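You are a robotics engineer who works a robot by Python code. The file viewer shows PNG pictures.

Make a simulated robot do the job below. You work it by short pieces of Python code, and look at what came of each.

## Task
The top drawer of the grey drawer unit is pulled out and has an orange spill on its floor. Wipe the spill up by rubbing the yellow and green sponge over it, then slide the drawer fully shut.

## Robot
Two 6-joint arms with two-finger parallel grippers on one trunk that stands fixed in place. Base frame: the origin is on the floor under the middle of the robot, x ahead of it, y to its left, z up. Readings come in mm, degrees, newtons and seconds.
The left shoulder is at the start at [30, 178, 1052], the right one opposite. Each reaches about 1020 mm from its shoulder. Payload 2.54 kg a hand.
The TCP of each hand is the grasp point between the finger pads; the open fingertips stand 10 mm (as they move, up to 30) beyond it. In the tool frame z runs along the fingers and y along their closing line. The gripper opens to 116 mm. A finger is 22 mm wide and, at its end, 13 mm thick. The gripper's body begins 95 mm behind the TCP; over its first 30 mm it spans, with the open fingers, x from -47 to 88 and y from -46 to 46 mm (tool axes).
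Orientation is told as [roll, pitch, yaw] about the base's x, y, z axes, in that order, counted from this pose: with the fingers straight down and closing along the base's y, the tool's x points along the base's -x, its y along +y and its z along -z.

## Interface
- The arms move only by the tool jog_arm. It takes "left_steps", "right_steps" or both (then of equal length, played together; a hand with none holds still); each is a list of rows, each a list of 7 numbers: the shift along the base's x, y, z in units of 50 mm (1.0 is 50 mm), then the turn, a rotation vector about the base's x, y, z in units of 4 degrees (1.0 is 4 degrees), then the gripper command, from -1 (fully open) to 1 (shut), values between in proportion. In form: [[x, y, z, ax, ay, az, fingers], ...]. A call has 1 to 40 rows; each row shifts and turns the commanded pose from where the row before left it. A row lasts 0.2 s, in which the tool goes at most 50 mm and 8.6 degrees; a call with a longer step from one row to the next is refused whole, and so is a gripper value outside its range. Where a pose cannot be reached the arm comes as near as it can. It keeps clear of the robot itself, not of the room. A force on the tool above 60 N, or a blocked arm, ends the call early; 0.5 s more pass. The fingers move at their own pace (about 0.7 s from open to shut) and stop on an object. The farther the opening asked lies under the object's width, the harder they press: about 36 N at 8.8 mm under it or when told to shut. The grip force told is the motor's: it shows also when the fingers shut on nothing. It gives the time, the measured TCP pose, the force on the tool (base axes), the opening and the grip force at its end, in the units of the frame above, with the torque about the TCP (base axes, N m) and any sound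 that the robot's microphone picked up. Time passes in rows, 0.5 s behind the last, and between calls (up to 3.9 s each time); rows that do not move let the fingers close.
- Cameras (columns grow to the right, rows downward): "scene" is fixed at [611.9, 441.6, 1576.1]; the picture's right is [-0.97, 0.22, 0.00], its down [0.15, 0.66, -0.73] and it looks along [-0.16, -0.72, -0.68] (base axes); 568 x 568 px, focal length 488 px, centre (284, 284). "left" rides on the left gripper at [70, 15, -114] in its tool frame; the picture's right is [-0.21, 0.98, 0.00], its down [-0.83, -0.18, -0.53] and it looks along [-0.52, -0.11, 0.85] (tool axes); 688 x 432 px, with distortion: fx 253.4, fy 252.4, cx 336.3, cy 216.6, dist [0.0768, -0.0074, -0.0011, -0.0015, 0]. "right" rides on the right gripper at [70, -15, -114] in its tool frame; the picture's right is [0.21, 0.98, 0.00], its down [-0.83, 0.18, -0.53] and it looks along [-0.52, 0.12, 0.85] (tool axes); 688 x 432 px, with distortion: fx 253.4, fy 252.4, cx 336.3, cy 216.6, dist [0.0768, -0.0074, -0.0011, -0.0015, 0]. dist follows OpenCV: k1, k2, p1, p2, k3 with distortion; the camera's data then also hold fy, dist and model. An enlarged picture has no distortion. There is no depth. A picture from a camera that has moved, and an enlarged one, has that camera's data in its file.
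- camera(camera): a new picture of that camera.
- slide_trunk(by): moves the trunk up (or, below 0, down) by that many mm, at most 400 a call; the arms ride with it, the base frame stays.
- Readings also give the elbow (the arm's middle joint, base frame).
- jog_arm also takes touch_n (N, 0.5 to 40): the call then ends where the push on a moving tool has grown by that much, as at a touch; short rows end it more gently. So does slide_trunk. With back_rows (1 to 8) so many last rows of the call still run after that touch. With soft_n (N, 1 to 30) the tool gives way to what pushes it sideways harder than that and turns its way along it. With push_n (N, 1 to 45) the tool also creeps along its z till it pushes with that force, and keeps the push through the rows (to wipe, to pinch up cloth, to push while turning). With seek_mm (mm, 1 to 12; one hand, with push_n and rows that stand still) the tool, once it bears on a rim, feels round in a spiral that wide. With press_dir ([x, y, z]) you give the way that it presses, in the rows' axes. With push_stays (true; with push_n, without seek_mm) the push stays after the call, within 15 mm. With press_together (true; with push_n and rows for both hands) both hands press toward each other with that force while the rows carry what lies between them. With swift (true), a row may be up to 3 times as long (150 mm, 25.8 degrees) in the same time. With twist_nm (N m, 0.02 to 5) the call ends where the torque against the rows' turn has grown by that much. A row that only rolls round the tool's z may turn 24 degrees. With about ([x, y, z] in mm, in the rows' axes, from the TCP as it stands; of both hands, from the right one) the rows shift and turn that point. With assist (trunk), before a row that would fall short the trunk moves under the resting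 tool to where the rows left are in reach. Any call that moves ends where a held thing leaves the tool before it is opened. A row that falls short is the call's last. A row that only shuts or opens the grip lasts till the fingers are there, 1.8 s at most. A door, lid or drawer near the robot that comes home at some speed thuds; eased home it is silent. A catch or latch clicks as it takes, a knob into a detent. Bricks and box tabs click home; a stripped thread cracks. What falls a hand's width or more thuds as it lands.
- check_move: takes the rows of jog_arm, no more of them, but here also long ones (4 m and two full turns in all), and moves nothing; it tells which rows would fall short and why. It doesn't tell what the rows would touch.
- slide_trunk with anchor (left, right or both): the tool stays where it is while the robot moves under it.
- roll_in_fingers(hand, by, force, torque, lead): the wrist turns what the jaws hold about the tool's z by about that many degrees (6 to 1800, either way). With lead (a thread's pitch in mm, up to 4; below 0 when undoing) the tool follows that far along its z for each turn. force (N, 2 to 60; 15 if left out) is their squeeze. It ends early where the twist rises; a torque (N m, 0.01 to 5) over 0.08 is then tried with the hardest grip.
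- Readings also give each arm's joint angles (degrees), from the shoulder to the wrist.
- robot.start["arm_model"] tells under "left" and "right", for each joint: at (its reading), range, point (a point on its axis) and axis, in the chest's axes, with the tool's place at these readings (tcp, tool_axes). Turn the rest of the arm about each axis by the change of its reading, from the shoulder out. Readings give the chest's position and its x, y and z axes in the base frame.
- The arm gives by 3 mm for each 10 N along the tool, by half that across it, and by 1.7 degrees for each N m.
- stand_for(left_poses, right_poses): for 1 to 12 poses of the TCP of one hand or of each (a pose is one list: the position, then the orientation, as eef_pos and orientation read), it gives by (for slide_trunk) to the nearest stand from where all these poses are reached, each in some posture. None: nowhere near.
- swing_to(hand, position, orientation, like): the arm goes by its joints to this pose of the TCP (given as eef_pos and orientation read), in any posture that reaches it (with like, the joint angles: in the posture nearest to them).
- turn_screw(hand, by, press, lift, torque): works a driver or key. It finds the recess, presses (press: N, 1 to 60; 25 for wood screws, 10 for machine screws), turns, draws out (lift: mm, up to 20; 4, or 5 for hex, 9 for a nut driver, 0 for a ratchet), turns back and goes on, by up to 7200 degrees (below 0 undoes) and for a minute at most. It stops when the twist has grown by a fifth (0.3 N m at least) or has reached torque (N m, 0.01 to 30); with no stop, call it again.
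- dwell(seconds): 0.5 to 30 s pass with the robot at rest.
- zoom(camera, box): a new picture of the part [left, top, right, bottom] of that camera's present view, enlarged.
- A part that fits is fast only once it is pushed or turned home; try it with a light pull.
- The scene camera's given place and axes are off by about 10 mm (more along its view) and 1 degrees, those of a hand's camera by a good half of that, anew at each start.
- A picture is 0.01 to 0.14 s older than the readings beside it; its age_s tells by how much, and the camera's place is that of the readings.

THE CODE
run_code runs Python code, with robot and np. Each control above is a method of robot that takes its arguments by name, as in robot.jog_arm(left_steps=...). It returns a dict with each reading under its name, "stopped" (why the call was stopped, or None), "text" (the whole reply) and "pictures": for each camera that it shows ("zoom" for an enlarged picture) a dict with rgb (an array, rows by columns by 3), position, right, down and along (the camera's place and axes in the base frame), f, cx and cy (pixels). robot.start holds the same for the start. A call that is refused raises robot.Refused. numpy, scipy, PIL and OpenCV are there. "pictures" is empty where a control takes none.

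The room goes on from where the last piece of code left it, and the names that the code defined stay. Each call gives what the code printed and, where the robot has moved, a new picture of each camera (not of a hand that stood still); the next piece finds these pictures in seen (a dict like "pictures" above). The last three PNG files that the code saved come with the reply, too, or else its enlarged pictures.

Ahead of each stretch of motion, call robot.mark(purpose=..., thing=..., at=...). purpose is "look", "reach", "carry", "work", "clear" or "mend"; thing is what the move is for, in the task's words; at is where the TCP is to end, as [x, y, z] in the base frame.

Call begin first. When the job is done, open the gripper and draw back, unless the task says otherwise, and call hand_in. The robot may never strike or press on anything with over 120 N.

Request:
begin()

```text
The code runs in /workdir/runs/start0.
clock: 0.0
left_eef_pos: [483.2, 82.3, 1120.3]
left_orientation: [0.0, 0.1, 0.0]
left_wrist_force: [0.3, 0.0, 0.4]
left_moment: [0.01, 0.05, -0.01]
left_width: 116.0
left_grip_force: 0.1
left_joint angles: [-11.9, 5.8, 0.0, 96.2, 0.0, 89.9, 11.9]
left_elbow: [66.8, 170.5, 1402.2]
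right_eef_pos: [444.5, -393.2, 1181.4]
right_orientation: [0.0, 0.0, 0.1]
right_wrist_force: [-0.3, 0.8, -0.7]
right_moment: [0.01, 0.01, -0.03]
right_width: 115.9
right_grip_force: 0.1
right_joint angles: [27.4, 6.3, 0.0, 85.5, 0.0, 89.9, -27.4]
right_elbow: [67.6, -195.6, 1406.6]
trunk travel left (down, up): [-99.0, 441.0]
chest position: [2.4, -1.2, 1050.1]
chest axes: [[1.0, 0.0, -0.0022], [0.0, 1.0, 0.0007], [0.0022, -0.0007, 1.0]]
at 0 s; pictures: scene, right, left
```

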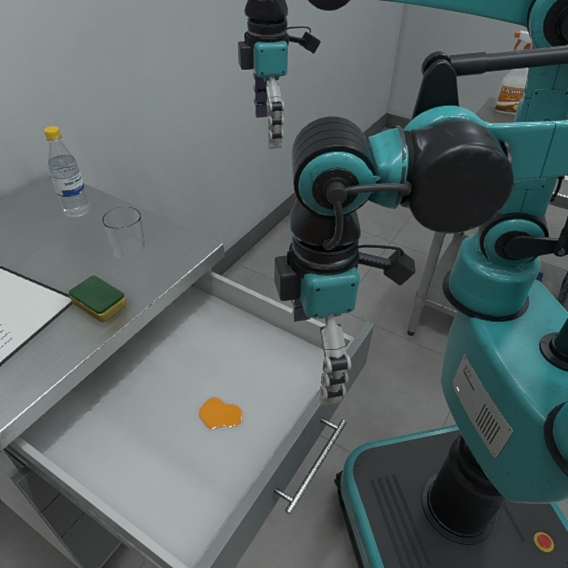

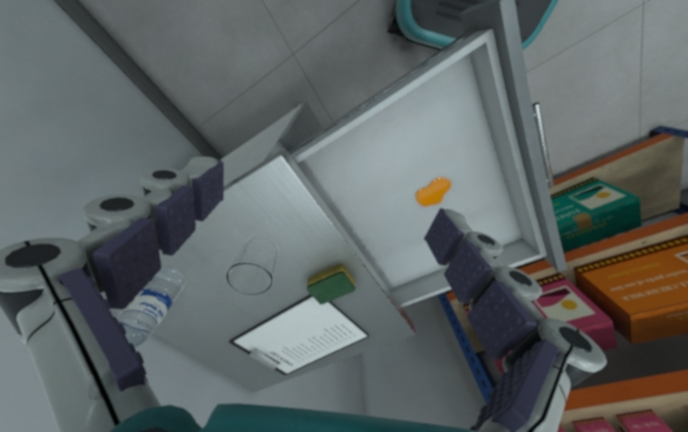

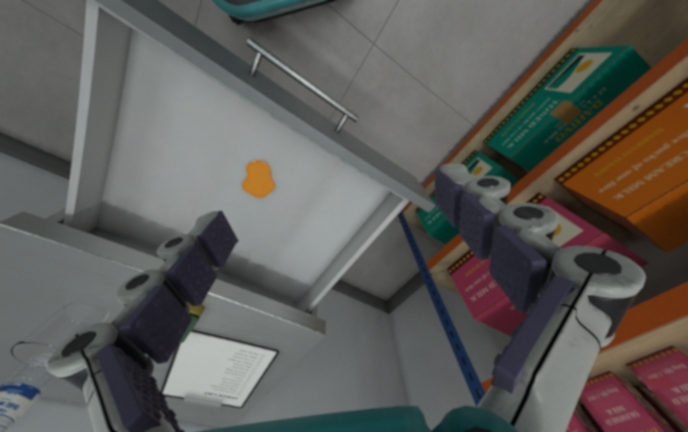

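```python
import cv2, pickle
from PIL import Image
S=robot.start
print(S.keys())
for k,p in S['pictures'].items():
    print(k,{a:(b if a!='rgb' else b.shape) for a,b in p.items()})
print(S['arm_model'])
P0=S['pictures']
for k in P0:
    im=Image.fromarray(P0[k]['rgb']); im=im.resize((im.width*2,im.height*2),Image.LANCZOS); im.save(f'{k}0.png')
```

```text
dict_keys(['stopped', 'text', 'clock', 'left_eef_pos', 'left_orientation', 'left_wrist_force', 'left_moment', 'left_width', 'left_grip_force', 'left_joint angles', 'left_elbow', 'right_eef_pos', 'right_orientation', 'right_wrist_force', 'right_moment', 'right_width', 'right_grip_force', 'right_joint angles', 'right_elbow', 'trunk travel left (down, up)', 'chest position', 'chest axes', 'pictures', 'arm_model'])
scene {'position': array([ 611.9,  441.6, 1576.1]), 'right': array([-0.9749,  0.2228,  0.    ]), 'down': array([ 0.1515,  0.6626, -0.7335]), 'along': array([-0.1635, -0.7151, -0.6797]), 'f': 487.7, 'cx': 284.0, 'cy': 284.0, 'age_s': 0.038, 'rgb': (568, 568, 3)}
right {'position': array([ 375.4, -406.8, 1297.1]), 'right': array([-0.214 ,  0.9768,  0.0011]), 'down': array([0.8257, 0.1802, 0.5346]), 'along': array([ 0.5219,  0.1153, -0.8451]), 'f': 253.4, 'cx': 336.3, 'cy': 216.6, 'fy': 252.4, 'dist': array([ 0.0768, -0.0074, -0.0011, -0.0015,  0.    ]), 'model': 'radial', 'age_s': 0.02, 'rgb': (432, 688, 3)}
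left {'position': array([ 412.7,   97.1, 1235.8]), 'right': array([2.152e-01, 9.766e-01, 3.000e-04]), 'down': array([ 0.8255, -0.1822,  0.5341]), 'along': array([ 0.5217, -0.1147, -0.8454]), 'f': 253.4, 'cx': 336.3, 'cy': 216.6, 'fy': 252.4, 'dist': array([ 0.0768, -0.0074, -0.0011, -0.0015,  0.    ]), 'model': 'radial', 'age_s': 0.036, 'rgb': (432, 688, 3)}
{'left': {'at': [-11.9, 5.77, 0.0, 96.22, -0.02, 89.93, 11.9], 'range': [[-129.0, 129.0], [-52.0, 84.0], [0.0, 0.0], [28.0, 167.0], [-164.0, 164.0], [-115.0, 115.0], [-172.0, 172.0]], 'point': [[28.0, 178.8, -162.5], [27.6, 178.9, 1.3], [37.8, 176.8, 106.8], [61.6, 171.8, 353.1], [379.2, 104.9, 318.6], [477.1, 84.2, 318.8], [477.3, 84.2, 253.8]], 'axis': [[-0.0022, 0.0007, 1.0], [0.0, 0.0, 0.0], [0.0, 0.0, 0.0], [0.0, 0.0, 0.0], [-0.9785, 0.2062, -0.0023], [0.2062, 0.9785, 0.0001], [-0.0036, 0.0007, 1.0]], 'slides': [False, False, False, False, False, False, False], 'tcp': [478.0, 84.1, 73.8], 'tool_axes': [[-1.0, 0.0, -0.0036], [0.0, 1.0, -0.0007], [0.0036, -0.0007, -1.0]]}, 'right': {'at': [27.4, 6.25, 0.0, 85.46, 0.03, 89.93, -27.4], 'range': [[-129.0, 129.0], [-52.0, 84.0], [0.0, 0.0], [28.0, 167.0], [-164.0, 164.0], [-115.0, 115.0], [-172.0, 172.0]], 'point': [[28.0, -177.5, -162.2], [27.6, -177.4, 1.5], [37.7, -182.6, 107.0], [61.0, -194.9, 353.1], [349.9, -344.6, 379.7], [438.6, -390.6, 379.9], [438.9, -390.6, 314.9]], 'axis': [[0.0022, -0.0007, -1.0], [0.0, 0.0, 0.0], [0.0, 0.0, 0.0], [0.0, 0.0, 0.0], [0.8878, -0.4602, 0.0023], [0.4602, 0.8878, 0.0009], [0.0035, -0.0008, -1.0]], 'slides': [False, False, False, False, False, False, False], 'tcp': [439.5, -390.8, 134.9], 'tool_axes': [[-1.0, 0.0, -0.0035], [0.0, 1.0, -0.0008], [0.0035, -0.0008, -1.0]]}}
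at 0 s; pictures: scene0.png, right0.png, left0.png
```

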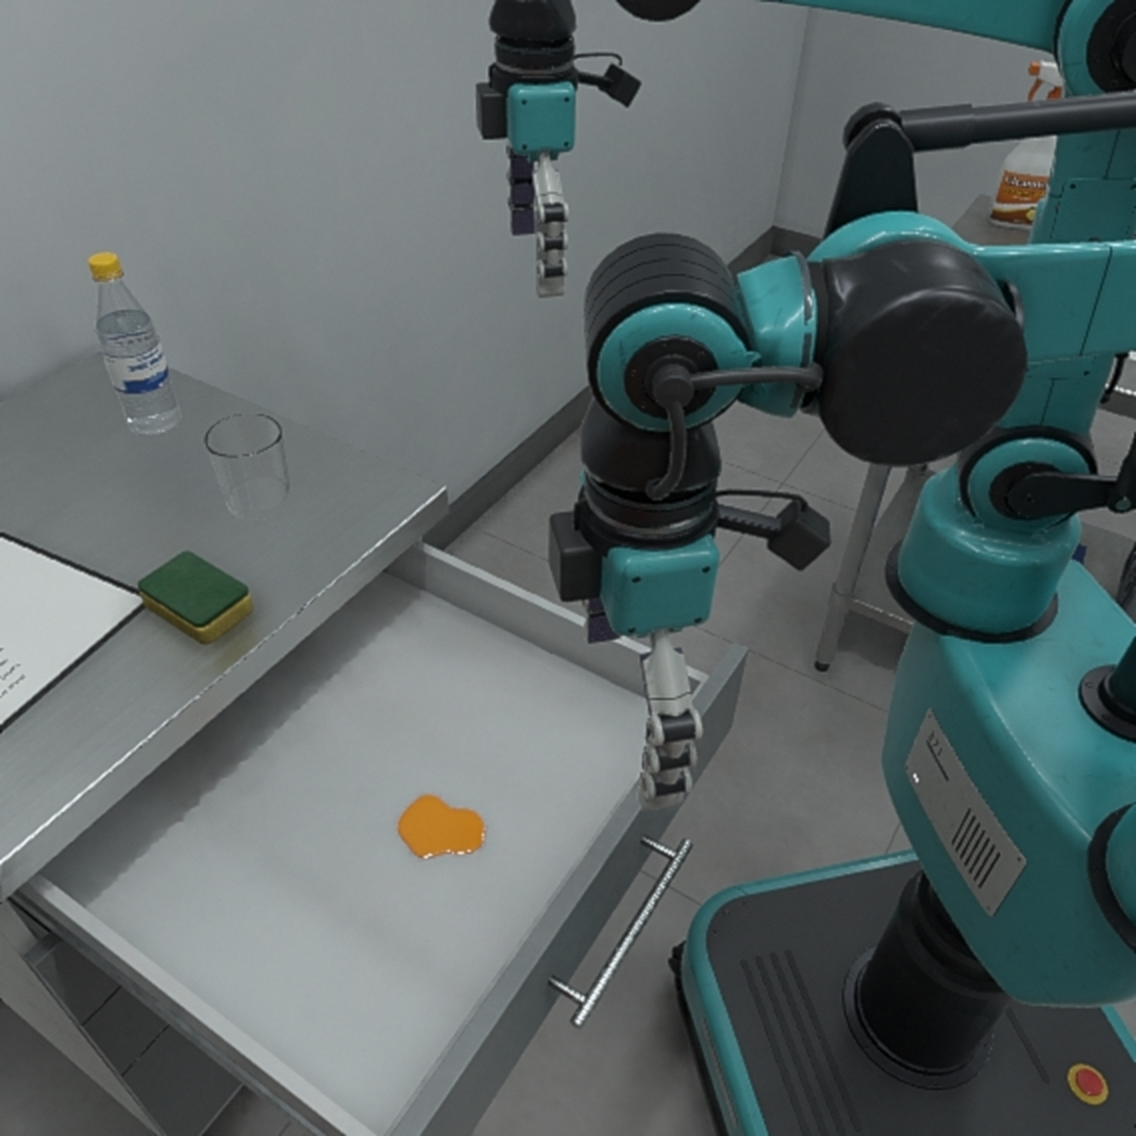

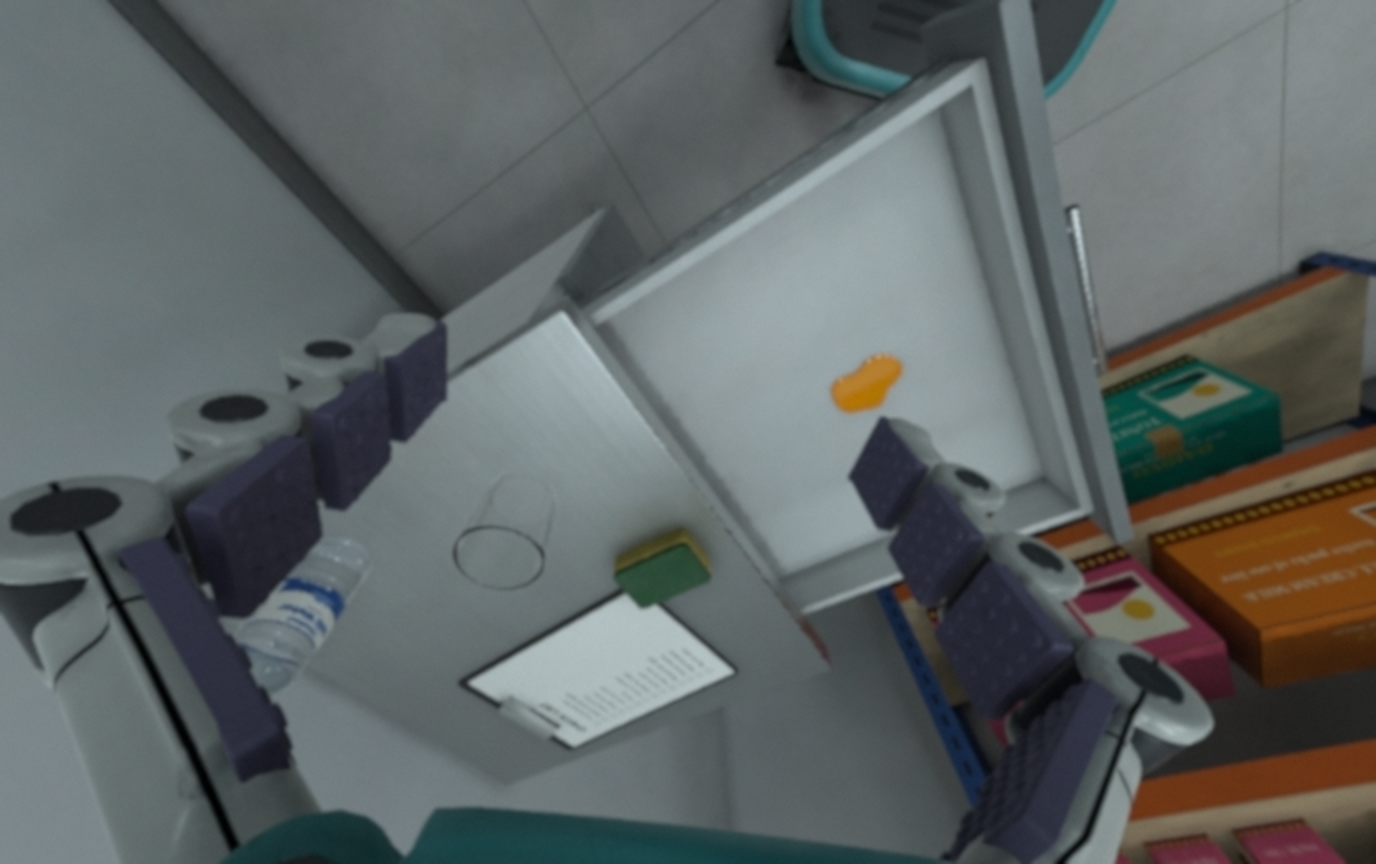

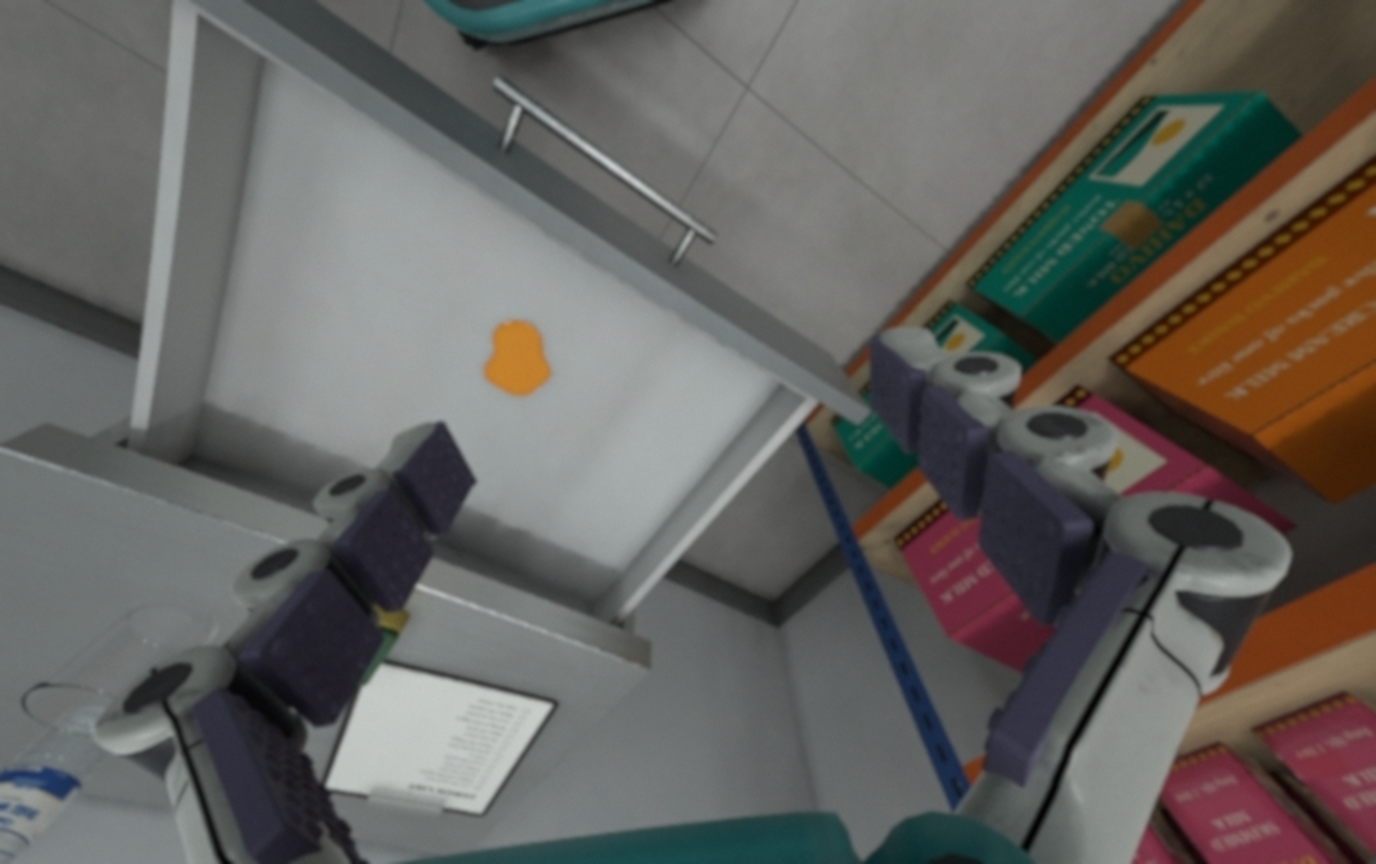

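```python
def ray(p,u,v):
    fx=p['f']; fy=p.get('fy',fx)
    if p.get('dist') is not None:
        K=np.array([[fx,0,p['cx']],[0,fy,p['cy']],[0,0,1]])
        x,y=cv2.undistortPoints(np.array([[[u,v]]],float),K,np.array(p['dist']),).ravel()
    else:
        x,y=(u-p['cx'])/fx,(v-p['cy'])/fy
    d=np.array(p['along'])+x*np.array(p['right'])+y*np.array(p['down'])
    return np.array(p['position'],float),d/np.linalg.norm(d)
def tri(*obs):
    A=np.zeros((3,3));b=np.zeros(3);R=[ray(*o) for o in obs]
    for o,d in R:
        M=np.eye(3)-np.outer(d,d);A+=M;b+=M@o
    X=np.linalg.solve(A,b)
    return X.round(1),[round(float(np.linalg.norm(np.cross(X-o,d))),1) for o,d in R]
def onz(p,u,v,z):
    o,d=ray(p,u,v);return o+d*(z-o[2])/d[2]
def proj(p,X):
    X=np.atleast_2d(X)-p['position'];c=np.c_[X@p['right'],X@p['down'],X@p['along']]
    fx=p['f']; fy=p.get('fy',fx)
    K=np.array([[fx,0,p['cx']],[0,fy,p['cy']],[0,0,1]])
    d=p.get('dist'); d=np.zeros(5) if d is None else np.array(d)
    return cv2.projectPoints(c,np.zeros(3),np.zeros(3),K,d)[0].reshape(-1,2)
s,l,r=P0['scene'],P0['left'],P0['right']
h=lambda p,u,v:(p,u/2,v/2)
print('spill',tri(h(s,441,828),h(l,517,358),h(r,866,385)))
print('handle R end',tri(h(s,688,842),h(l,497,82),h(r,1073,208)))
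print('handle L end',tri(h(s,577,1022),h(l,713,239)))
print('top corner R',tri(h(s,445,488),h(r,563,311)))
print('front R top',tri(h(s,708,678),h(r,985,60),h(l,178,-5)))
print('floor back R',tri(h(s,425,590),h(l,205,403)))
print('clip corner',tri(h(s,147,607),h(r,622,590),h(l,385,660)))
Z={}
Z['ss']=robot.zoom(camera='scene',box=[50,250,145,345])['pictures']['zoom']
Z['rs']=robot.zoom(camera='right',box=[275,245,390,320])['pictures']['zoom']
Z['sp']=robot.zoom(camera='scene',box=[172,365,267,460])['pictures']['zoom']
for k in Z: print(k,{a:(b if a!='rgb' else b.shape) for a,b in Z[k].items()})
```

```text
spill (array([ 607.1, -112. ,  724.1]), [8.6, 9.7, 3.9])
handle R end (array([381.3, -23.3, 761.9]), [9.1, 9.1, 2.7])
handle L end (array([524.3, 109.9, 732.1]), [4.2, 4.2])
top corner R (array([ 546. , -470.2,  863.9]), [6.0, 6.0])
front R top (array([ 308.8, -182.3,  802.7]), [12.2, 6.4, 7.4])
floor back R (array([ 590. , -488.8,  695.7]), [2.6, 2.6])
clip corner (array([ 883.9, -356.4,  857.1]), [4.7, 5.5, 3.2])
ss {'position': array([ 611.9,  441.6, 1576.1]), 'right': array([-0.9749,  0.2228,  0.    ]), 'down': array([ 0.1515,  0.6626, -0.7335]), 'along': array([-0.1635, -0.7151, -0.6797]), 'f': 2915.9, 'cx': 1399.1, 'cy': 203.3, 'age_s': 0.038, 'rgb': (568, 568, 3)}
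rs {'position': array([ 375.4, -406.8, 1297.1]), 'right': array([-0.214 ,  0.9768,  0.0011]), 'down': array([0.8257, 0.1802, 0.5346]), 'along': array([ 0.5219,  0.1153, -0.8451]), 'f': 1477.0, 'cx': 365.3, 'cy': -165.3, 'age_s': 0.02, 'rgb': (433, 688, 3)}
sp {'position': array([ 611.9,  441.6, 1576.1]), 'right': array([-0.9749,  0.2228,  0.    ]), 'down': array([ 0.1515,  0.6626, -0.7335]), 'along': array([-0.1635, -0.7151, -0.6797]), 'f': 2915.9, 'cx': 669.6, 'cy': -484.3, 'age_s': 0.038, 'rgb': (568, 568, 3)}
at 0 s; pictures: 002_zoom.png, 003_zoom.png, 004_zoom.png
```

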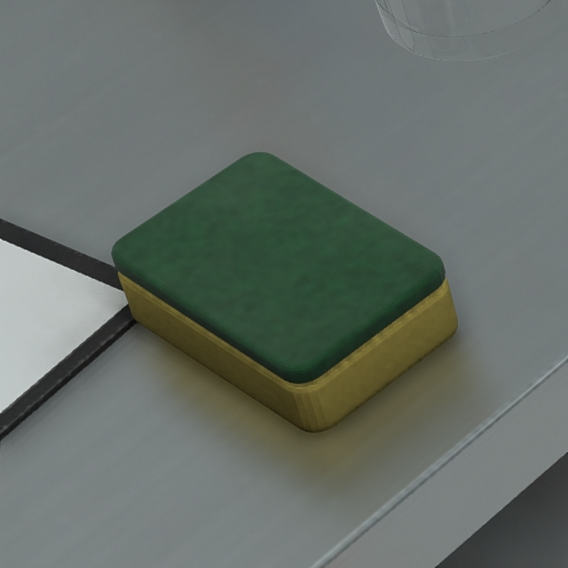

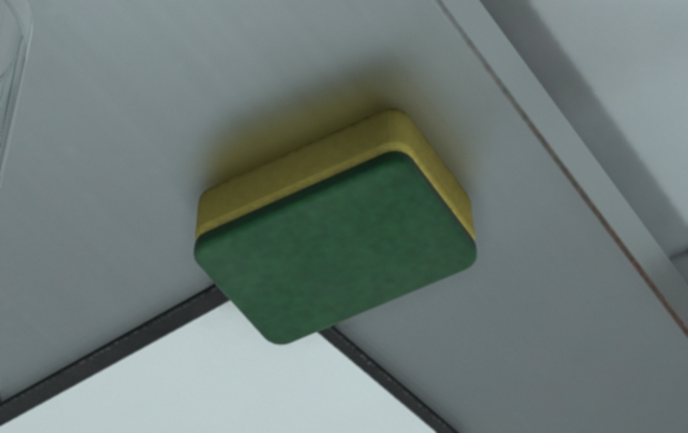

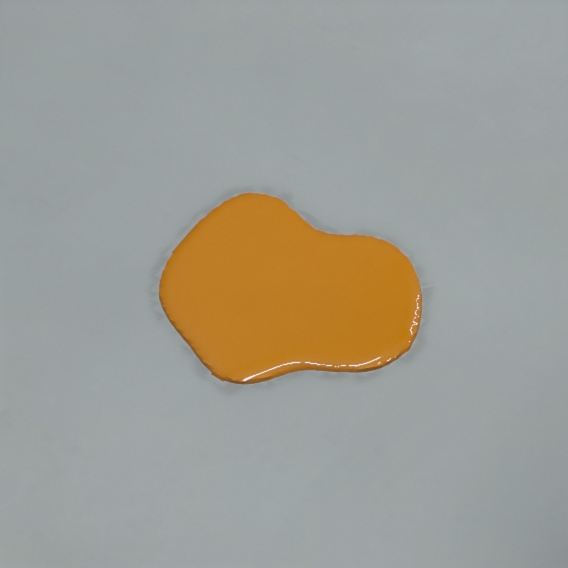

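```python
Z['sh']=robot.zoom(camera='scene',box=[250,400,370,520])['pictures']['zoom']
Z['lh']=robot.zoom(camera='left',box=[180,20,470,202])['pictures']['zoom']
Z['rh']=robot.zoom(camera='right',box=[380,70,620,220])['pictures']['zoom']
```

```text
at 0 s; pictures: 005_zoom.png, 006_zoom.png, 007_zoom.png
```

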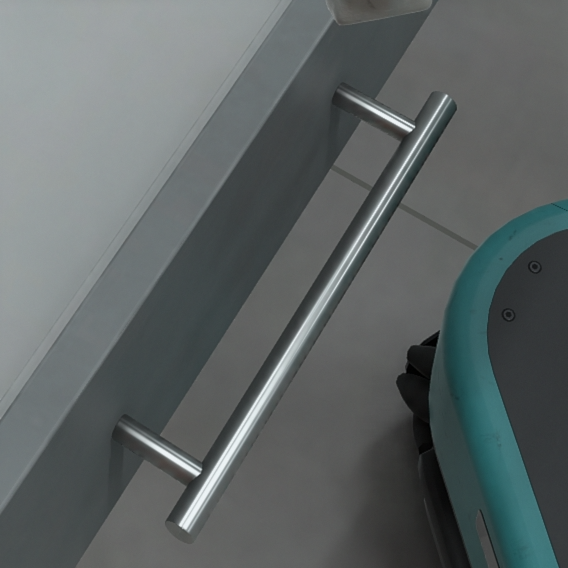

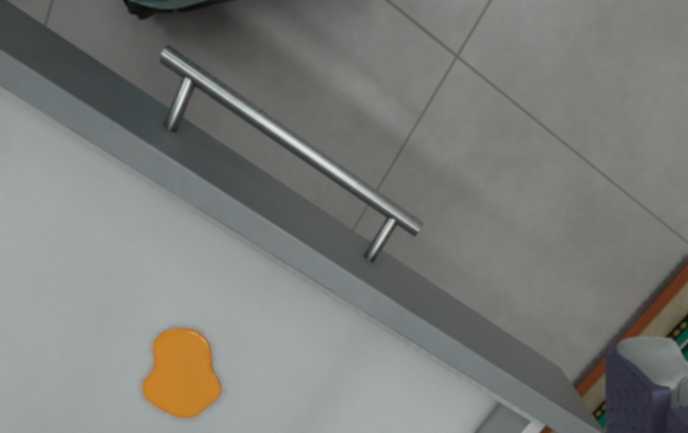

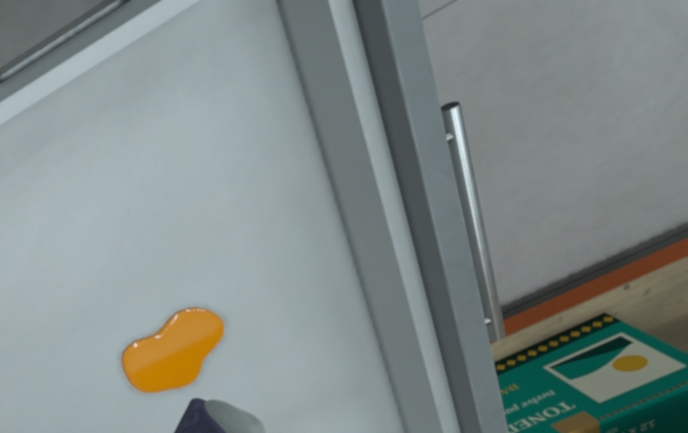

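```python
Z['sa']=robot.zoom(camera='scene',box=[180,210,390,420])['pictures']['zoom']
Z['la']=robot.zoom(camera='left',box=[0,180,400,431])['pictures']['zoom']
Z['ra']=robot.zoom(camera='right',box=[190,230,450,393])['pictures']['zoom']
```

```text
at 0 s; pictures: 008_zoom.png, 009_zoom.png, 010_zoom.png
```

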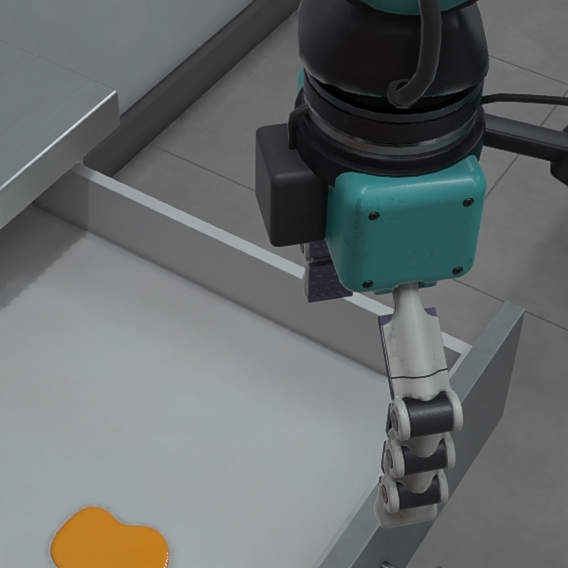

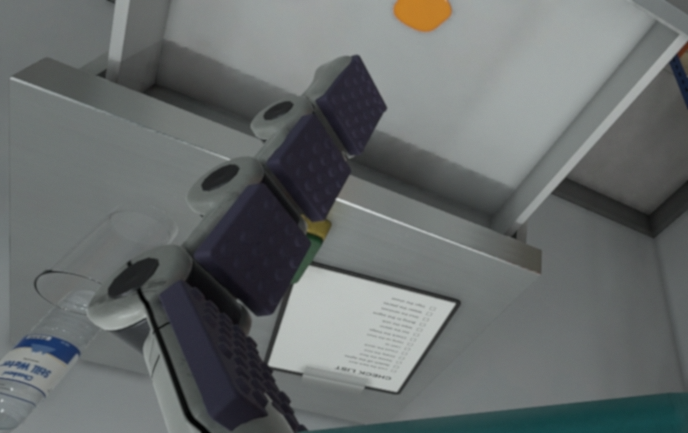

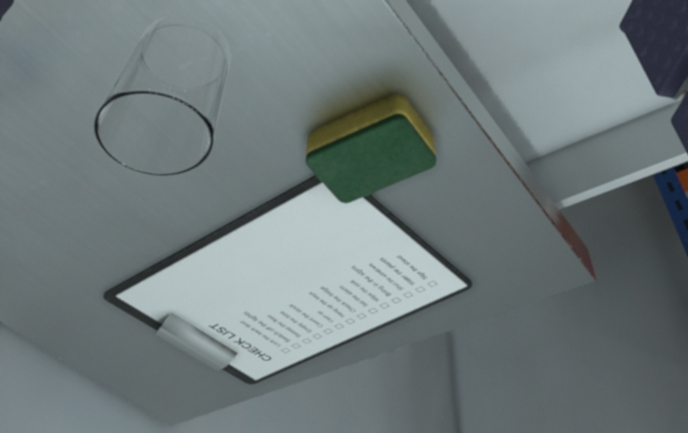

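```python
from scipy.optimize import least_squares
from scipy.spatial.transform import Rotation as Rot
def omask(rgb):
    hsv=cv2.cvtColor(rgb,cv2.COLOR_RGB2HSV)
    return ((hsv[...,0]>8)&(hsv[...,0]<22)&(hsv[...,1]>130)&(hsv[...,2]>130))
def cen(p,box):
    m=omask(p['rgb']);v,u=np.nonzero(m);k=(u>box[0])&(u<box[2])&(v>box[1])&(v<box[3]);return u[k].mean(),v[k].mean()
obs={
'spill':[('s',Z['sp'],*cen(Z['sp'],[0,0,568,568])),('l',Z['lh'],*cen(Z['lh'],[100,300,260,433])),('r',Z['rh'],*cen(Z['rh'],[100,290,250,410]))],
'hR':[('s',Z['sh'],444,99),('l',Z['lh'],165,54),('r',Z['rh'],451,105)],
'hL':[('s',Z['sh'],179,532),('l',Z['lh'],418,229)],
'pR':[('s',Z['sh'],339,94),('l',Z['lh'],171,129)],
'pL':[('s',Z['sh'],120,427),('l',Z['lh'],369,259)],
'topR':[('s',Z['sa'],116,91),('l',Z['la'],10,77),('r',r,563/2,311/2)],
'topRb':[('s',Z['sa'],120,124),('l',Z['la'],46,58)],
'topL':[('l',Z['la'],541,272),('r',Z['ra'],595,279)],
'clipFL':[('l',Z['la'],461,299),('r',Z['ra'],473,286)],
'clipBL':[('l',Z['la'],398,394),('r',Z['ra'],250,385)],
'spA':[('s',Z['ss'],450,268),('r',Z['rs'],402,150)],
'spB':[('s',Z['ss'],299,381),('r',Z['rs'],481,261)],
'spC':[('s',Z['ss'],105,253),('r',Z['rs'],277,349)],
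'spD':[('s',Z['ss'],259,146),('r',Z['rs'],189,247)],
'glass':[('s',s,244/2,435/2),('r',Z['ra'],154,132)],
'boxFR':[('s',Z['sa'],472,345),('r',r,986/2,58/2)],
'boxFL':[('l',l,818/2,403/2),('r',r,1092/2,512/2)],
}
names=list(obs)
def corr(p,c):
    q=dict(p);R=Rot.from_rotvec(np.radians(c[3:])).as_matrix()
    q['position']=p['position']+c[:3]
    for a in('right','down','along'):q[a]=R@p[a]
    return q
X0=np.array([tri(*[o[1:] for o in obs[n]])[0] for n in names])
ci={'s':0,'l':1,'r':2}
def res(x):
    C=x[:18].reshape(3,6);X=x[18:].reshape(-1,3);D=dict(zip(names,X));e=[]
    for n in names:
        for c,p,u,v in obs[n]:
            sg=max(p['f']/450,0.7)
            e+=list((proj(corr(p,C[ci[c]]),D[n])[0]-[u,v])/sg)
    e+=list((C/np.array([[8]*3+[.7]*3,[4]*3+[.4]*3,[4]*3+[.4]*3])).ravel())
    for a,b in[('hR','hL'),('hR','pR'),('pR','pL'),('topR','topL'),('clipFL','clipBL'),('spA','spC'),('spB','spD'),('boxFR','boxFL')]: e.append((D[a][2]-D[b][2])/1)
    return np.array(e)
sol=least_squares(res,np.r_[np.zeros(18),X0.ravel()])
C=sol.x[:18].reshape(3,6);D=dict(zip(names,sol.x[18:].reshape(-1,3)))
np.set_printoptions(suppress=True,precision=2,linewidth=160)
print(C,sol.cost)
for n,x0 in zip(names,X0):print(n,D[n],x0)
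ang=lambda a,b:(np.degrees(np.arctan2(*(D[b]-D[a])[1::-1])),np.linalg.norm(D[b]-D[a]))
for a,b in[('hR','hL'),('topR','topL'),('boxFR','boxFL'),('spA','spB'),('spD','spC'),('spA','spD'),('spB','spC')]:print(a,b,ang(a,b))
```

```text
[[-1.79 -5.6   2.21  0.34  0.6  -0.3 ]
 [ 0.5   2.26  0.94  0.59 -0.51 -0.17]
 [-0.05 -0.86 -1.49  0.12  0.02  0.29]] 14.069179790798856
spill [ 602.95 -108.3   727.46] [ 607.5 -112.   724.3]
hR [378.15 -20.78 760.62] [381.4 -23.8 760.7]
hL [519.68 119.07 760.51] [525.2 110.4 727.7]
pR [418.51 -33.23 760.64] [417.4 -56.8 713.4]
pL [532.55  78.96 760.66] [538.7  68.  727.5]
topR [ 537.75 -466.65  868.26] [ 541.6 -469.9  869.8]
topRb [ 536.85 -458.03  838.83] [ 546.2 -508.3  806.2]
topL [967.12 -47.62 867.66] [967.8 -51.6 864.6]
clipFL [ 998.39 -171.87  871.39] [ 997.5 -176.   870.4]
clipBL [1249.06 -375.84  871.64] [1248.8 -380.   870.7]
spA [ 749.04 -308.39  902.09] [ 761.9 -310.   895.2]
spB [ 797.69 -265.35  902.36] [ 809.4 -266.2  897.5]
spC [ 862.8  -333.77  902.9 ] [ 873.5 -336.   902. ]
spD [ 814.12 -377.33  902.67] [ 825.8 -380.5  900.3]
glass [ 745.15 -484.66  961.73] [ 757.6 -490.3  957.4]
boxFR [ 300.67 -180.03  802.24] [ 309.5 -180.8  800.6]
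boxFL [682.62 190.1  802.21] [679.1 183.4 804.1]
hR hL (np.float64(44.65685558208875), np.float64(198.9703328438195))
topR topL (np.float64(44.3015723814864), np.float64(599.9542240015178))
boxFR boxFL (np.float64(44.100503542708275), np.float64(531.8644887350598))
spA spB (np.float64(41.49808650206283), np.float64(64.95978040401654))
spD spC (np.float64(41.82666280967712), np.float64(65.32243191809798))
spA spD (np.float64(-46.64749855499268), np.float64(94.80797453147447))
spB spC (np.float64(-46.42082049627489), np.float64(94.44580722395031))
at 0 s; pictures: none, as the robot has not moved
```

```python
sc=corr(s,C[0])
print(proj(sc,[l['position'],S['left_eef_pos'],r['position'],S['right_eef_pos']])*2)
R0=np.diag([-1.,1,-1])
def ori2R(o): return Rot.from_euler('xyz',o,degrees=True).as_matrix()@R0
def R2ori(R): return Rot.from_matrix(R@R0.T).as_euler('xyz',degrees=True)
print(ori2R([0,-20,-47]))
for t in [0,5,10,15,20,25,30]:
    print(t,robot.stand_for(right_poses=[[806,-321,890,0,-t,-47],[806,-321,960,0,-t,-47]])['text'])
```

```text
[[780.82 559.5 ]
 [630.7  702.11]
 [606.92 109.89]
 [532.49 253.38]]
[[-0.64  0.73  0.23]
 [ 0.69  0.68 -0.25]
 [-0.34  0.   -0.94]]
0 by: None
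5 by: None
10 by: None
15 by: None
20 by: 100.0
25 by: 100.0
30 by: 100.0
at 0 s; pictures: scene
```

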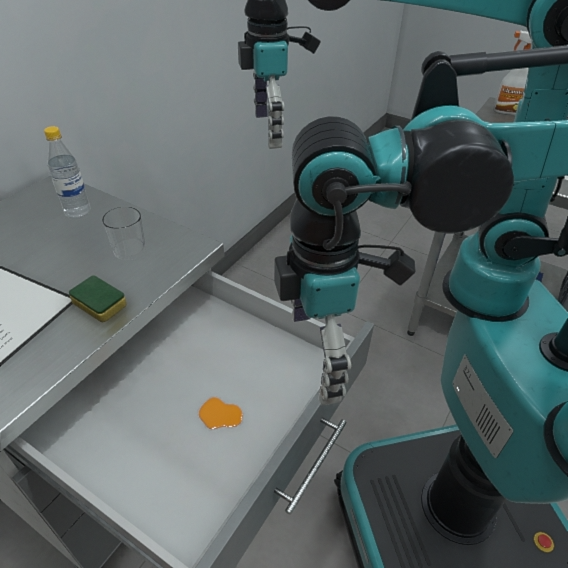

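```python
def row(p0,R0_,p1,R1,g):
    return [*((np.array(p1)-p0)/50),*(np.degrees(Rot.from_matrix(R1@R0_.T).as_rotvec())/4),g]
def chk(hand,poses,st=None):
    st=st or S
    p=np.array(st[hand+'_eef_pos']);R=ori2R(st[hand+'_orientation']);rows=[]
    for q in poses:
        p1=np.array(q[:3],float);R1=ori2R(q[3:6]);rows.append([float(x) for x in row(p,R,p1,R1,-1)]);p,R=p1,R1
    return robot.check_move(**{hand+'_steps':rows})
for t in [10,14,16,18,20,22,25,30]:
    print(t,chk('right',[[770,-285,1000,0,-t,-47],[806,-321,930,0,-t,-47],[806,-321,890,0,-t,-47]])['text'])
```

```text
10 every row is in reach
14 every row is in reach
16 every row is in reach
18 every row is in reach
20 every row is in reach
22 every row is in reach
25 every row is in reach
30 every row is in reach
at 0 s; pictures: scene
```

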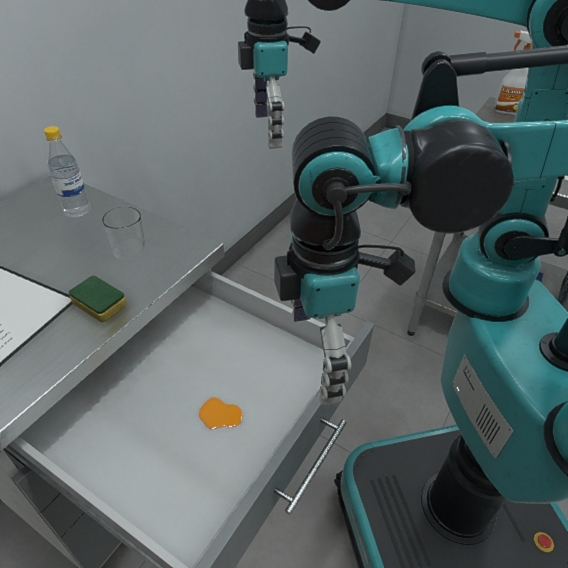

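```python
for t in [0,3,6,8]:
    print(t,chk('right',[[770,-285,1000,0,-t,-47],[806,-321,930,0,-t,-47],[806,-321,890,0,-t,-47]])['text'])
for t in [10,14]:
  for yaw in [-47,-10,20,44]:
    print(t,yaw,chk('right',[[770,-285,1000,0,-t,-47],[806,-321,890,0,-t,-47],[790,-310,950,0,-t,-47],[603,-108,900,0,-t,yaw],[603,-108,745,0,-t,yaw],[660,-108,745,0,-t,yaw],[550,-108,745,0,-t,yaw]])['text'])
# spill outline
for c,p,box in[(0,Z['sp'],None),(1,Z['lh'],[100,300,260,433]),(2,Z['rh'],[100,290,250,410])]:
    m=omask(p['rgb']).astype(np.uint8)
    if box:
        mm=np.zeros_like(m);mm[box[1]:box[3],box[0]:box[2]]=1;m*=mm
    ct=max(cv2.findContours(m,cv2.RETR_EXTERNAL,cv2.CHAIN_APPROX_NONE)[0],key=len)[:,0]
    W=np.array([onz(corr(p,C[c]),u,v,727.5) for u,v in ct])
    print(W.min(0),W.max(0),cv2.minAreaRect(W[:,:2].astype(np.float32)))
    if c==0: SP=W
print(SP[::len(SP)//20,:2])
```

```text
0 right hand would fall short: row 2, 3 (row 2: the arm is stretched; short by 61.0 mm and 0.0 degrees; no clear posture reaches the last pose from here; it does with the tool turned by [20.0, -22.0, 0.0] degrees about the base axes; with assist the robot looks for a place from which the rows are in reach)
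3 right hand would fall short: row 2, 3 (row 2: the arm is stretched; short by 23.0 mm and 0.0 degrees; the last pose is in reach with the trunk moved by 50.0 mm; with assist the robot looks for a place from which the rows are in reach)
6 every row is in reach
8 every row is in reach
10 -47 every row is in reach
10 -10 every row is in reach
10 20 every row is in reach
10 44 every row is in reach
14 -47 every row is in reach
14 -10 every row is in reach
14 20 every row is in reach
14 44 every row is in reach
[ 559.8  -150.57  727.5 ] [644.36 -75.09 727.5 ] ((603.0814819335938, -105.50448608398438), (67.38800048828125, 89.1816177368164), 53.212764739990234)
[ 561.21 -149.27  727.5 ] [644.86 -75.09 727.5 ] ((604.10546875, -105.23995971679688), (65.78382110595703, 87.66287994384766), 53.57170104980469)
[ 562.59 -148.75  727.5 ] [645.17 -74.88 727.5 ] ((604.9672241210938, -104.78778076171875), (65.5063705444336, 87.15345001220703), 53.18712615966797)
[[ 611.35 -150.57]
 [ 625.71 -144.42]
 [ 638.57 -131.68]
 [ 644.08 -117.25]
 [ 638.6  -100.68]
 [ 629.74  -84.05]
 [ 617.69  -81.69]
 [ 604.4   -83.51]
 [ 612.54  -81.26]
 [ 615.12  -78.88]
 [ 602.    -79.61]
 [ 589.39  -76.38]
 [ 576.43  -75.3 ]
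 [ 566.29  -80.88]
 [ 565.64  -86.8 ]
 [ 560.11  -97.84]
 [ 562.46 -114.06]
 [ 574.02 -124.66]
 [ 587.01 -128.8 ]
 [ 598.68 -142.79]
 [ 611.02 -150.49]]
at 0 s; pictures: scene
```

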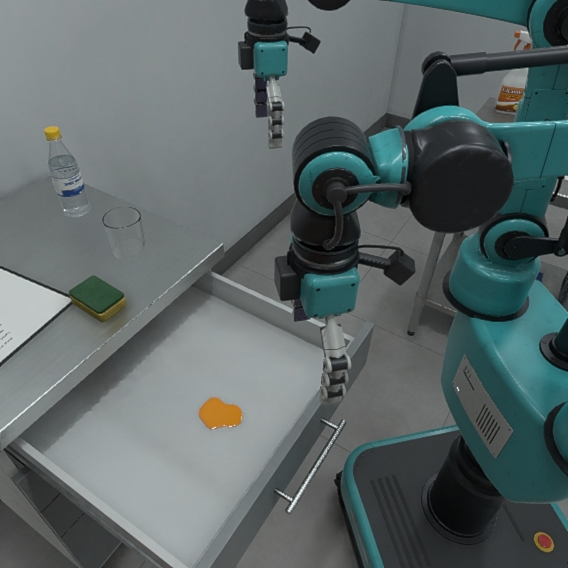

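```python
from scipy.spatial.transform import Slerp
ST=dict(S); CMD={hh:[np.array(S[hh+'_eef_pos'],float),ori2R(S[hh+'_orientation']),-1.0] for hh in('left','right')}
G=lambda w:1-2*w/116
def plan(hand,ctrl,R1=None,g1=None,vmax=42,rot_span=(0,1),g_span=(0,1),ease=True,nmin=2):
    # Bezier path from the commanded pose through control points, eased
    p0,Ra,g0=CMD[hand];R1=Ra if R1 is None else R1;g1=g0 if g1 is None else g1
    P=np.array([p0]+[np.array(c,float) for c in ctrl]);t=np.linspace(0,1,400)[:,None,None];Q=np.repeat(P[None],400,0)
    while Q.shape[1]>1:Q=Q[:,:-1]*(1-t)+Q[:,1:]*t
    Q=Q[:,0];sl=np.r_[0,np.cumsum(np.linalg.norm(np.diff(Q,axis=0),axis=1))]+np.linspace(0,1e-6,400)
    sle=Slerp([0,1],Rot.from_matrix([Ra,R1]))
    for n in range(nmin,41):
        k=np.arange(n)+.5;w=np.minimum(1,np.minimum(k,n-k)/2.5) if ease else np.ones(n);f=np.r_[0,np.cumsum(w)]/w.sum()
        pts=np.c_[[np.interp(f*sl[-1],sl,Q[:,i]) for i in range(3)]].T
        sp=lambda a:np.clip((f-a[0])/(a[1]-a[0]),0,1)
        Rs=sle(sp(rot_span)).as_matrix();gs=g0+(g1-g0)*sp(g_span)
        rows=np.array([row(pts[i],Rs[i],pts[i+1],Rs[i+1],gs[i+1]) for i in range(n)])
        if np.linalg.norm(rows[:,:3],axis=1).max()*50<=vmax and np.linalg.norm(rows[:,3:6],axis=1).max()*4<=8:break
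    return rows.tolist(),[pts[-1],R1,g1],pts
def go(hand,ctrl,R1=None,g1=None,jog={},**kw):
    global ST
    rows,end,pts=plan(hand,ctrl,R1,g1,**kw)
    o=robot.jog_arm(**{hand+'_steps':rows},**jog);ST=o
    CMD[hand]=end
    if o['stopped']: CMD[hand]=[np.array(o[hand+'_eef_pos'],float),ori2R(o[hand+'_orientation']),end[2]]
    print(len(rows),'rows; aim',end[0]);print(o['text']);return o
SPC=np.mean([D[k] for k in('spA','spB','spC','spD')],0);print(SPC)
Rg=ori2R([0,-14,-47]);tz=Rg[:,2]
grasp=np.array([SPC[0],SPC[1],892])-15*tz
pre=grasp-65*tz
robot.mark(purpose='reach',thing='yellow and green sponge',at=grasp.tolist())
go('right',[pre-90*tz,pre],Rg,G(92),rot_span=(0,.85))
```

```text
[ 805.91 -321.21  902.51]
13 rows; aim [ 792.71 -307.05  969.62]
clock: 3.9
left_eef_pos: [483.4, 82.4, 1120.6]
left_orientation: [0.1, 0.1, 0.0]
left_wrist_force: [0.6, -0.7, 0.1]
left_moment: [0.02, 0.0, -0.02]
left_width: 116.0
left_grip_force: 0.1
left_joint angles: [-12.0, 5.6, 0.0, 96.1, -0.1, 89.9, 12.0]
left_elbow: [63.2, 170.4, 1406.4]
right_eef_pos: [793.1, -303.9, 970.3]
right_orientation: [0.1, -13.9, -46.9]
right_wrist_force: [-0.6, -0.1, -0.4]
right_moment: [0.02, 0.0, -0.02]
right_width: 91.9
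right_grip_force: 0.0
right_joint angles: [6.6, 57.4, 0.0, 95.3, -9.1, 79.1, 41.2]
right_elbow: [327.0, -209.2, 1239.8]
right joints allow a turn about the tool's z of: [130.0, -210.0]
trunk travel left (down, up): [-99.0, 441.0]
chest position: [2.5, -1.0, 1049.2]
chest axes: [[1.0, 0.0, -0.0033], [0.0, 1.0, 0.0005], [0.0033, -0.0005, 1.0]]
at 4 s; pictures: scene, right
```

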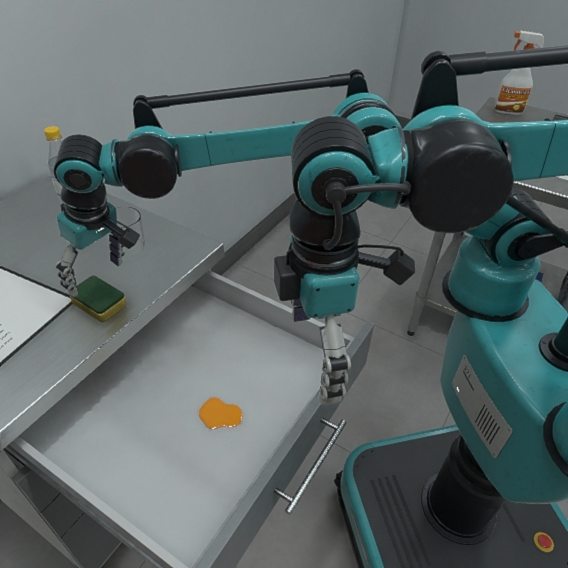

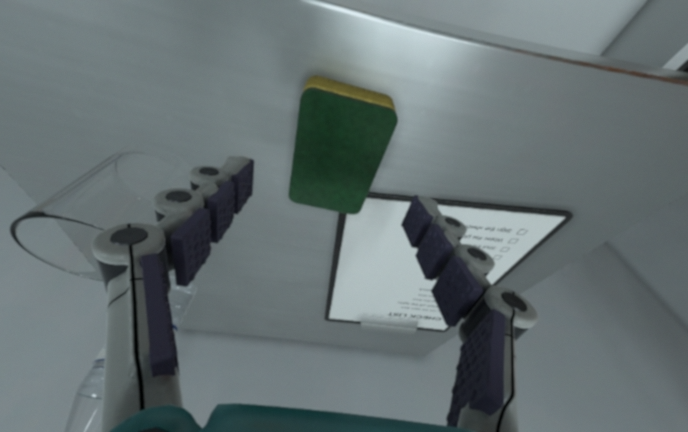

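```python
P1=dict(seen)
o=robot.zoom(camera='right',box=[190,55,480,237]);Z['r1']=o['pictures']['zoom'];print(o['text']);print({k:v for k,v in Z['r1'].items() if k!='rgb'});print({k:v for k,v in P1['right'].items() if k!='rgb'})
Z['s1']=robot.zoom(camera='scene',box=[40,215,150,325])['pictures']['zoom']
```

```text
2.43 times; it has an f, cx and cy of its own
{'position': array([ 716.8, -245.5, 1065.8]), 'right': array([ 0.57,  0.82, -0.05]), 'down': array([ 0.59, -0.37,  0.72]), 'along': array([ 0.57, -0.44, -0.69]), 'f': 615.5, 'cx': 346.0, 'cy': 382.8, 'age_s': 0.027}
{'position': array([ 716.8, -245.5, 1065.8]), 'right': array([ 0.57,  0.82, -0.05]), 'down': array([ 0.59, -0.37,  0.72]), 'along': array([ 0.57, -0.44, -0.69]), 'f': 253.4, 'cx': 336.3, 'cy': 216.6, 'fy': 252.4, 'dist': array([ 0.08, -0.01, -0.  , -0.  ,  0.  ]), 'model': 'radial', 'age_s': 0.027}
at 4 s; pictures: 043_zoom.png, 044_zoom.png
```

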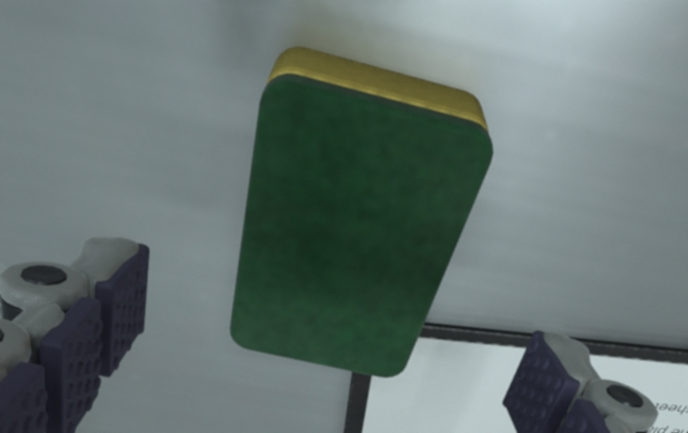

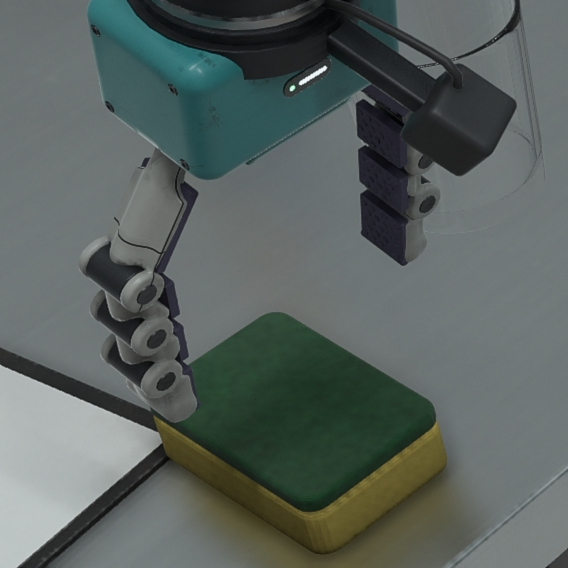

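```python
pt=np.array(ST['right_eef_pos']);Rt=ori2R(ST['right_orientation'])
Rs0=ori2R(S['right_orientation'])
def rc(p,Rt):
    M=Rt@Rs0.T;return corr(p,np.r_[M@C[2,:3],M@C[2,3:]])
def intool(p,u,v,y,pt,Rt):
    o,d=ray(p,u,v);o=Rt.T@(o-pt);d=Rt.T@d;return o+d*(y-o[1])/d[1]
for nm,q in(('raw',Z['r1']),('corr',rc(Z['r1'],Rt))):
    print(nm,Rt.T@(q['position']-pt))
    for u,v,y in[(149,246,-46),(144,330,-46),(110,290,-46),(539,332,46),(503,402,46)]:print(intool(q,u,v,y,pt,Rt))
    hsv=cv2.cvtColor(q['rgb'],cv2.COLOR_RGB2HSV);m=((hsv[...,0]>50)&(hsv[...,0]<85)&(hsv[...,1]>75)).astype(np.uint8)
    ct=max(cv2.findContours(m,cv2.RETR_EXTERNAL,cv2.CHAIN_APPROX_NONE)[0],key=len)[:,0]
    for z in(895,900,905):
        W=np.array([onz(q,u,v,z) for u,v in ct]);print(z,cv2.minAreaRect(W[:,:2].astype(np.float32)))
    print('clipFL',tri((rc(P1['right'],Rt) if nm=='corr' else P1['right'],573,211),(corr(Z['ra'],C[2]),473,286),(corr(Z['la'],C[1]),461,299)))
    print('clip paper corner',tri((q,372,331),(corr(Z['s1'],C[0]),162,445)))
    print('spA',tri((q,264,72),(corr(Z['ss'],C[0]),450,268),(corr(Z['rs'],C[2]),402,150)))
    print('spC',tri((q,398,380),(corr(Z['ss'],C[0]),105,253),(corr(Z['rs'],C[2]),277,349)))
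    print('spD',tri((q,229,345),(corr(Z['ss'],C[0]),259,146),(corr(Z['rs'],C[2]),189,247)))
print(proj(corr(Z['s1'],C[0]),[pt+Rt@np.array(a) for a in([11,-46,20],[-11,-46,20])]))
for u,v,y in[(445/2,322/2,-58),(446/2,398/2,-58),(885/2,418/2,58),(850/2,477/2,58)]:print(intool(r,u,v,y,np.array(S['right_eef_pos']),Rs0))
```

```text
raw [  69.06  -15.61 -115.5 ]
[ 17.15 -46.     6.79]
[ -2.44 -46.     6.14]
[ 18.29 -46.   -17.98]
[10.07 46.   19.78]
[-13.53  46.    22.93]
895 ((807.376708984375, -319.7339172363281), (67.49446105957031, 102.40420532226562), 41.86116409301758)
900 ((804.7252197265625, -317.5606994628906), (65.51861572265625, 99.40638732910156), 41.861167907714844)
905 ((802.0736083984375, -315.3875732421875), (63.54277420043945, 96.40865325927734), 41.861167907714844)
clipFL (array([ 996.1, -170.8,  871.2]), [3.5, 3.4, 0.2])
clip paper corner (array([ 862.7, -345.9,  866.7]), [2.4, 2.4])
spA (array([ 749.8, -306.5,  899.1]), [3.4, 1.7, 2.0])
spC (array([ 860.3, -332.6,  904.8]), [2.4, 0.9, 1.6])
spD (array([ 813.3, -376.5,  903.3]), [2.5, 2.1, 0.5])
corr [  69.11  -16.47 -114.01]
[ 17.69 -46.     6.95]
[ -1.91 -46.     6.71]
[ 18.9  -46.   -17.72]
[10.22 46.   21.78]
[-13.31  46.    24.67]
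895 ((806.629638671875, -319.2738952636719), (66.9090347290039, 101.4966049194336), 42.17518615722656)
900 ((803.9649658203125, -317.11956787109375), (64.93345642089844, 98.49982452392578), 42.175235748291016)
905 ((801.30029296875, -314.9653015136719), (62.95794677734375, 95.50305938720703), 42.175209045410156)
clipFL (array([ 995.2, -170.5,  871.2]), [4.6, 4.1, 0.6])
clip paper corner (array([ 862.3, -345.3,  866.8]), [2.9, 2.9])
spA (array([ 749.7, -306.5,  899.1]), [3.6, 1.8, 2.1])
spC (array([ 860.1, -332.5,  904.5]), [3.1, 1.2, 2.0])
spD (array([ 813.3, -376.3,  903. ]), [3.0, 2.4, 0.7])
[[401.1  279.83]
 [358.82 248.28]]
[ 14.15 -58.     5.1 ]
[ -6.88 -58.     4.25]
[12.16 58.    3.94]
[-10.04  58.     5.98]
at 4 s; pictures: none, as the robot has not moved
```

```python
Rg=ori2R([0,-14,-48]);tz=Rg[:,2]
grasp=np.array([805,-318.7,891.5])-15*tz
robot.mark(purpose='reach',thing='yellow and green sponge',at=grasp.tolist())
go('right',[grasp],Rg,G(84),vmax=22)
o=robot.jog_arm(right_steps=[[0,0,0,0,0,0,G(56)]]);ST=o;CMD['right'][2]=G(56);print(o['text'])
Z['s2']=robot.zoom(camera='scene',box=[50,240,145,335])['pictures']['zoom']
```

```text
6 rows; aim [ 802.57 -316.    906.05]
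clock: 5.6
left_eef_pos: [483.4, 82.4, 1120.6]
left_orientation: [0.1, 0.1, 0.0]
left_wrist_force: [0.1, 0.0, -0.3]
left_moment: [0.01, 0.0, 0.03]
left_width: 116.0
left_grip_force: 0.0
left_joint angles: [-12.0, 5.6, 0.0, 96.1, -0.1, 89.9, 12.0]
left_elbow: [62.9, 170.7, 1405.8]
right_eef_pos: [800.1, -313.7, 907.5]
right_orientation: [0.0, -13.8, -48.3]
right_wrist_force: [0.9, -0.4, -0.1]
right_moment: [0.02, 0.01, 0.0]
right_width: 85.7
right_grip_force: 0.0
right_joint angles: [7.1, 62.5, 0.0, 101.5, -9.3, 79.4, 42.0]
right_elbow: [341.9, -219.7, 1212.4]
right joints allow a turn about the tool's z of: [130.0, -210.0]
trunk travel left (down, up): [-99.0, 441.0]
chest position: [2.6, -1.1, 1049.2]
chest axes: [[1.0, 0.0, -0.0034], [0.0, 1.0, 0.0005], [0.0034, -0.0005, 1.0]]
clock: 6.4
left_eef_pos: [483.4, 82.5, 1120.5]
left_orientation: [0.1, 0.1, 0.0]
left_wrist_force: [-0.3, -0.3, -1.2]
left_mean force: [0.02, -0.13, -0.02]
left_moment: [0.03, -0.01, -0.01]
left_width: 116.0
left_grip_force: 0.0
left_joint angles: [-12.0, 5.6, 0.0, 96.1, -0.1, 89.9, 12.0]
left_elbow: [64.4, 169.0, 1405.4]
right_eef_pos: [800.2, -314.1, 907.9]
right_orientation: [0.0, -13.7, -48.3]
right_wrist_force: [-0.9, 1.0, 2.0]
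right_mean force: [0.15, 0.24, 0.75]
right_moment: [-0.01, 0.03, 0.03]
right_width: 56.9
right_grip_force: 4.1
right_joint angles: [7.2, 62.6, 0.0, 101.3, -9.2, 79.4, 41.9]
right_elbow: [339.2, -217.1, 1212.6]
right joints allow a turn about the tool's z of: [130.0, -210.0]
trunk travel left (down, up): [-99.0, 441.0]
chest position: [2.5, -1.0, 1049.2]
chest axes: [[1.0, 0.0, -0.0033], [0.0, 1.0, 0.0005], [0.0033, -0.0005, 1.0]]
at 6 s; pictures: scene, right, 047_zoom.png
```

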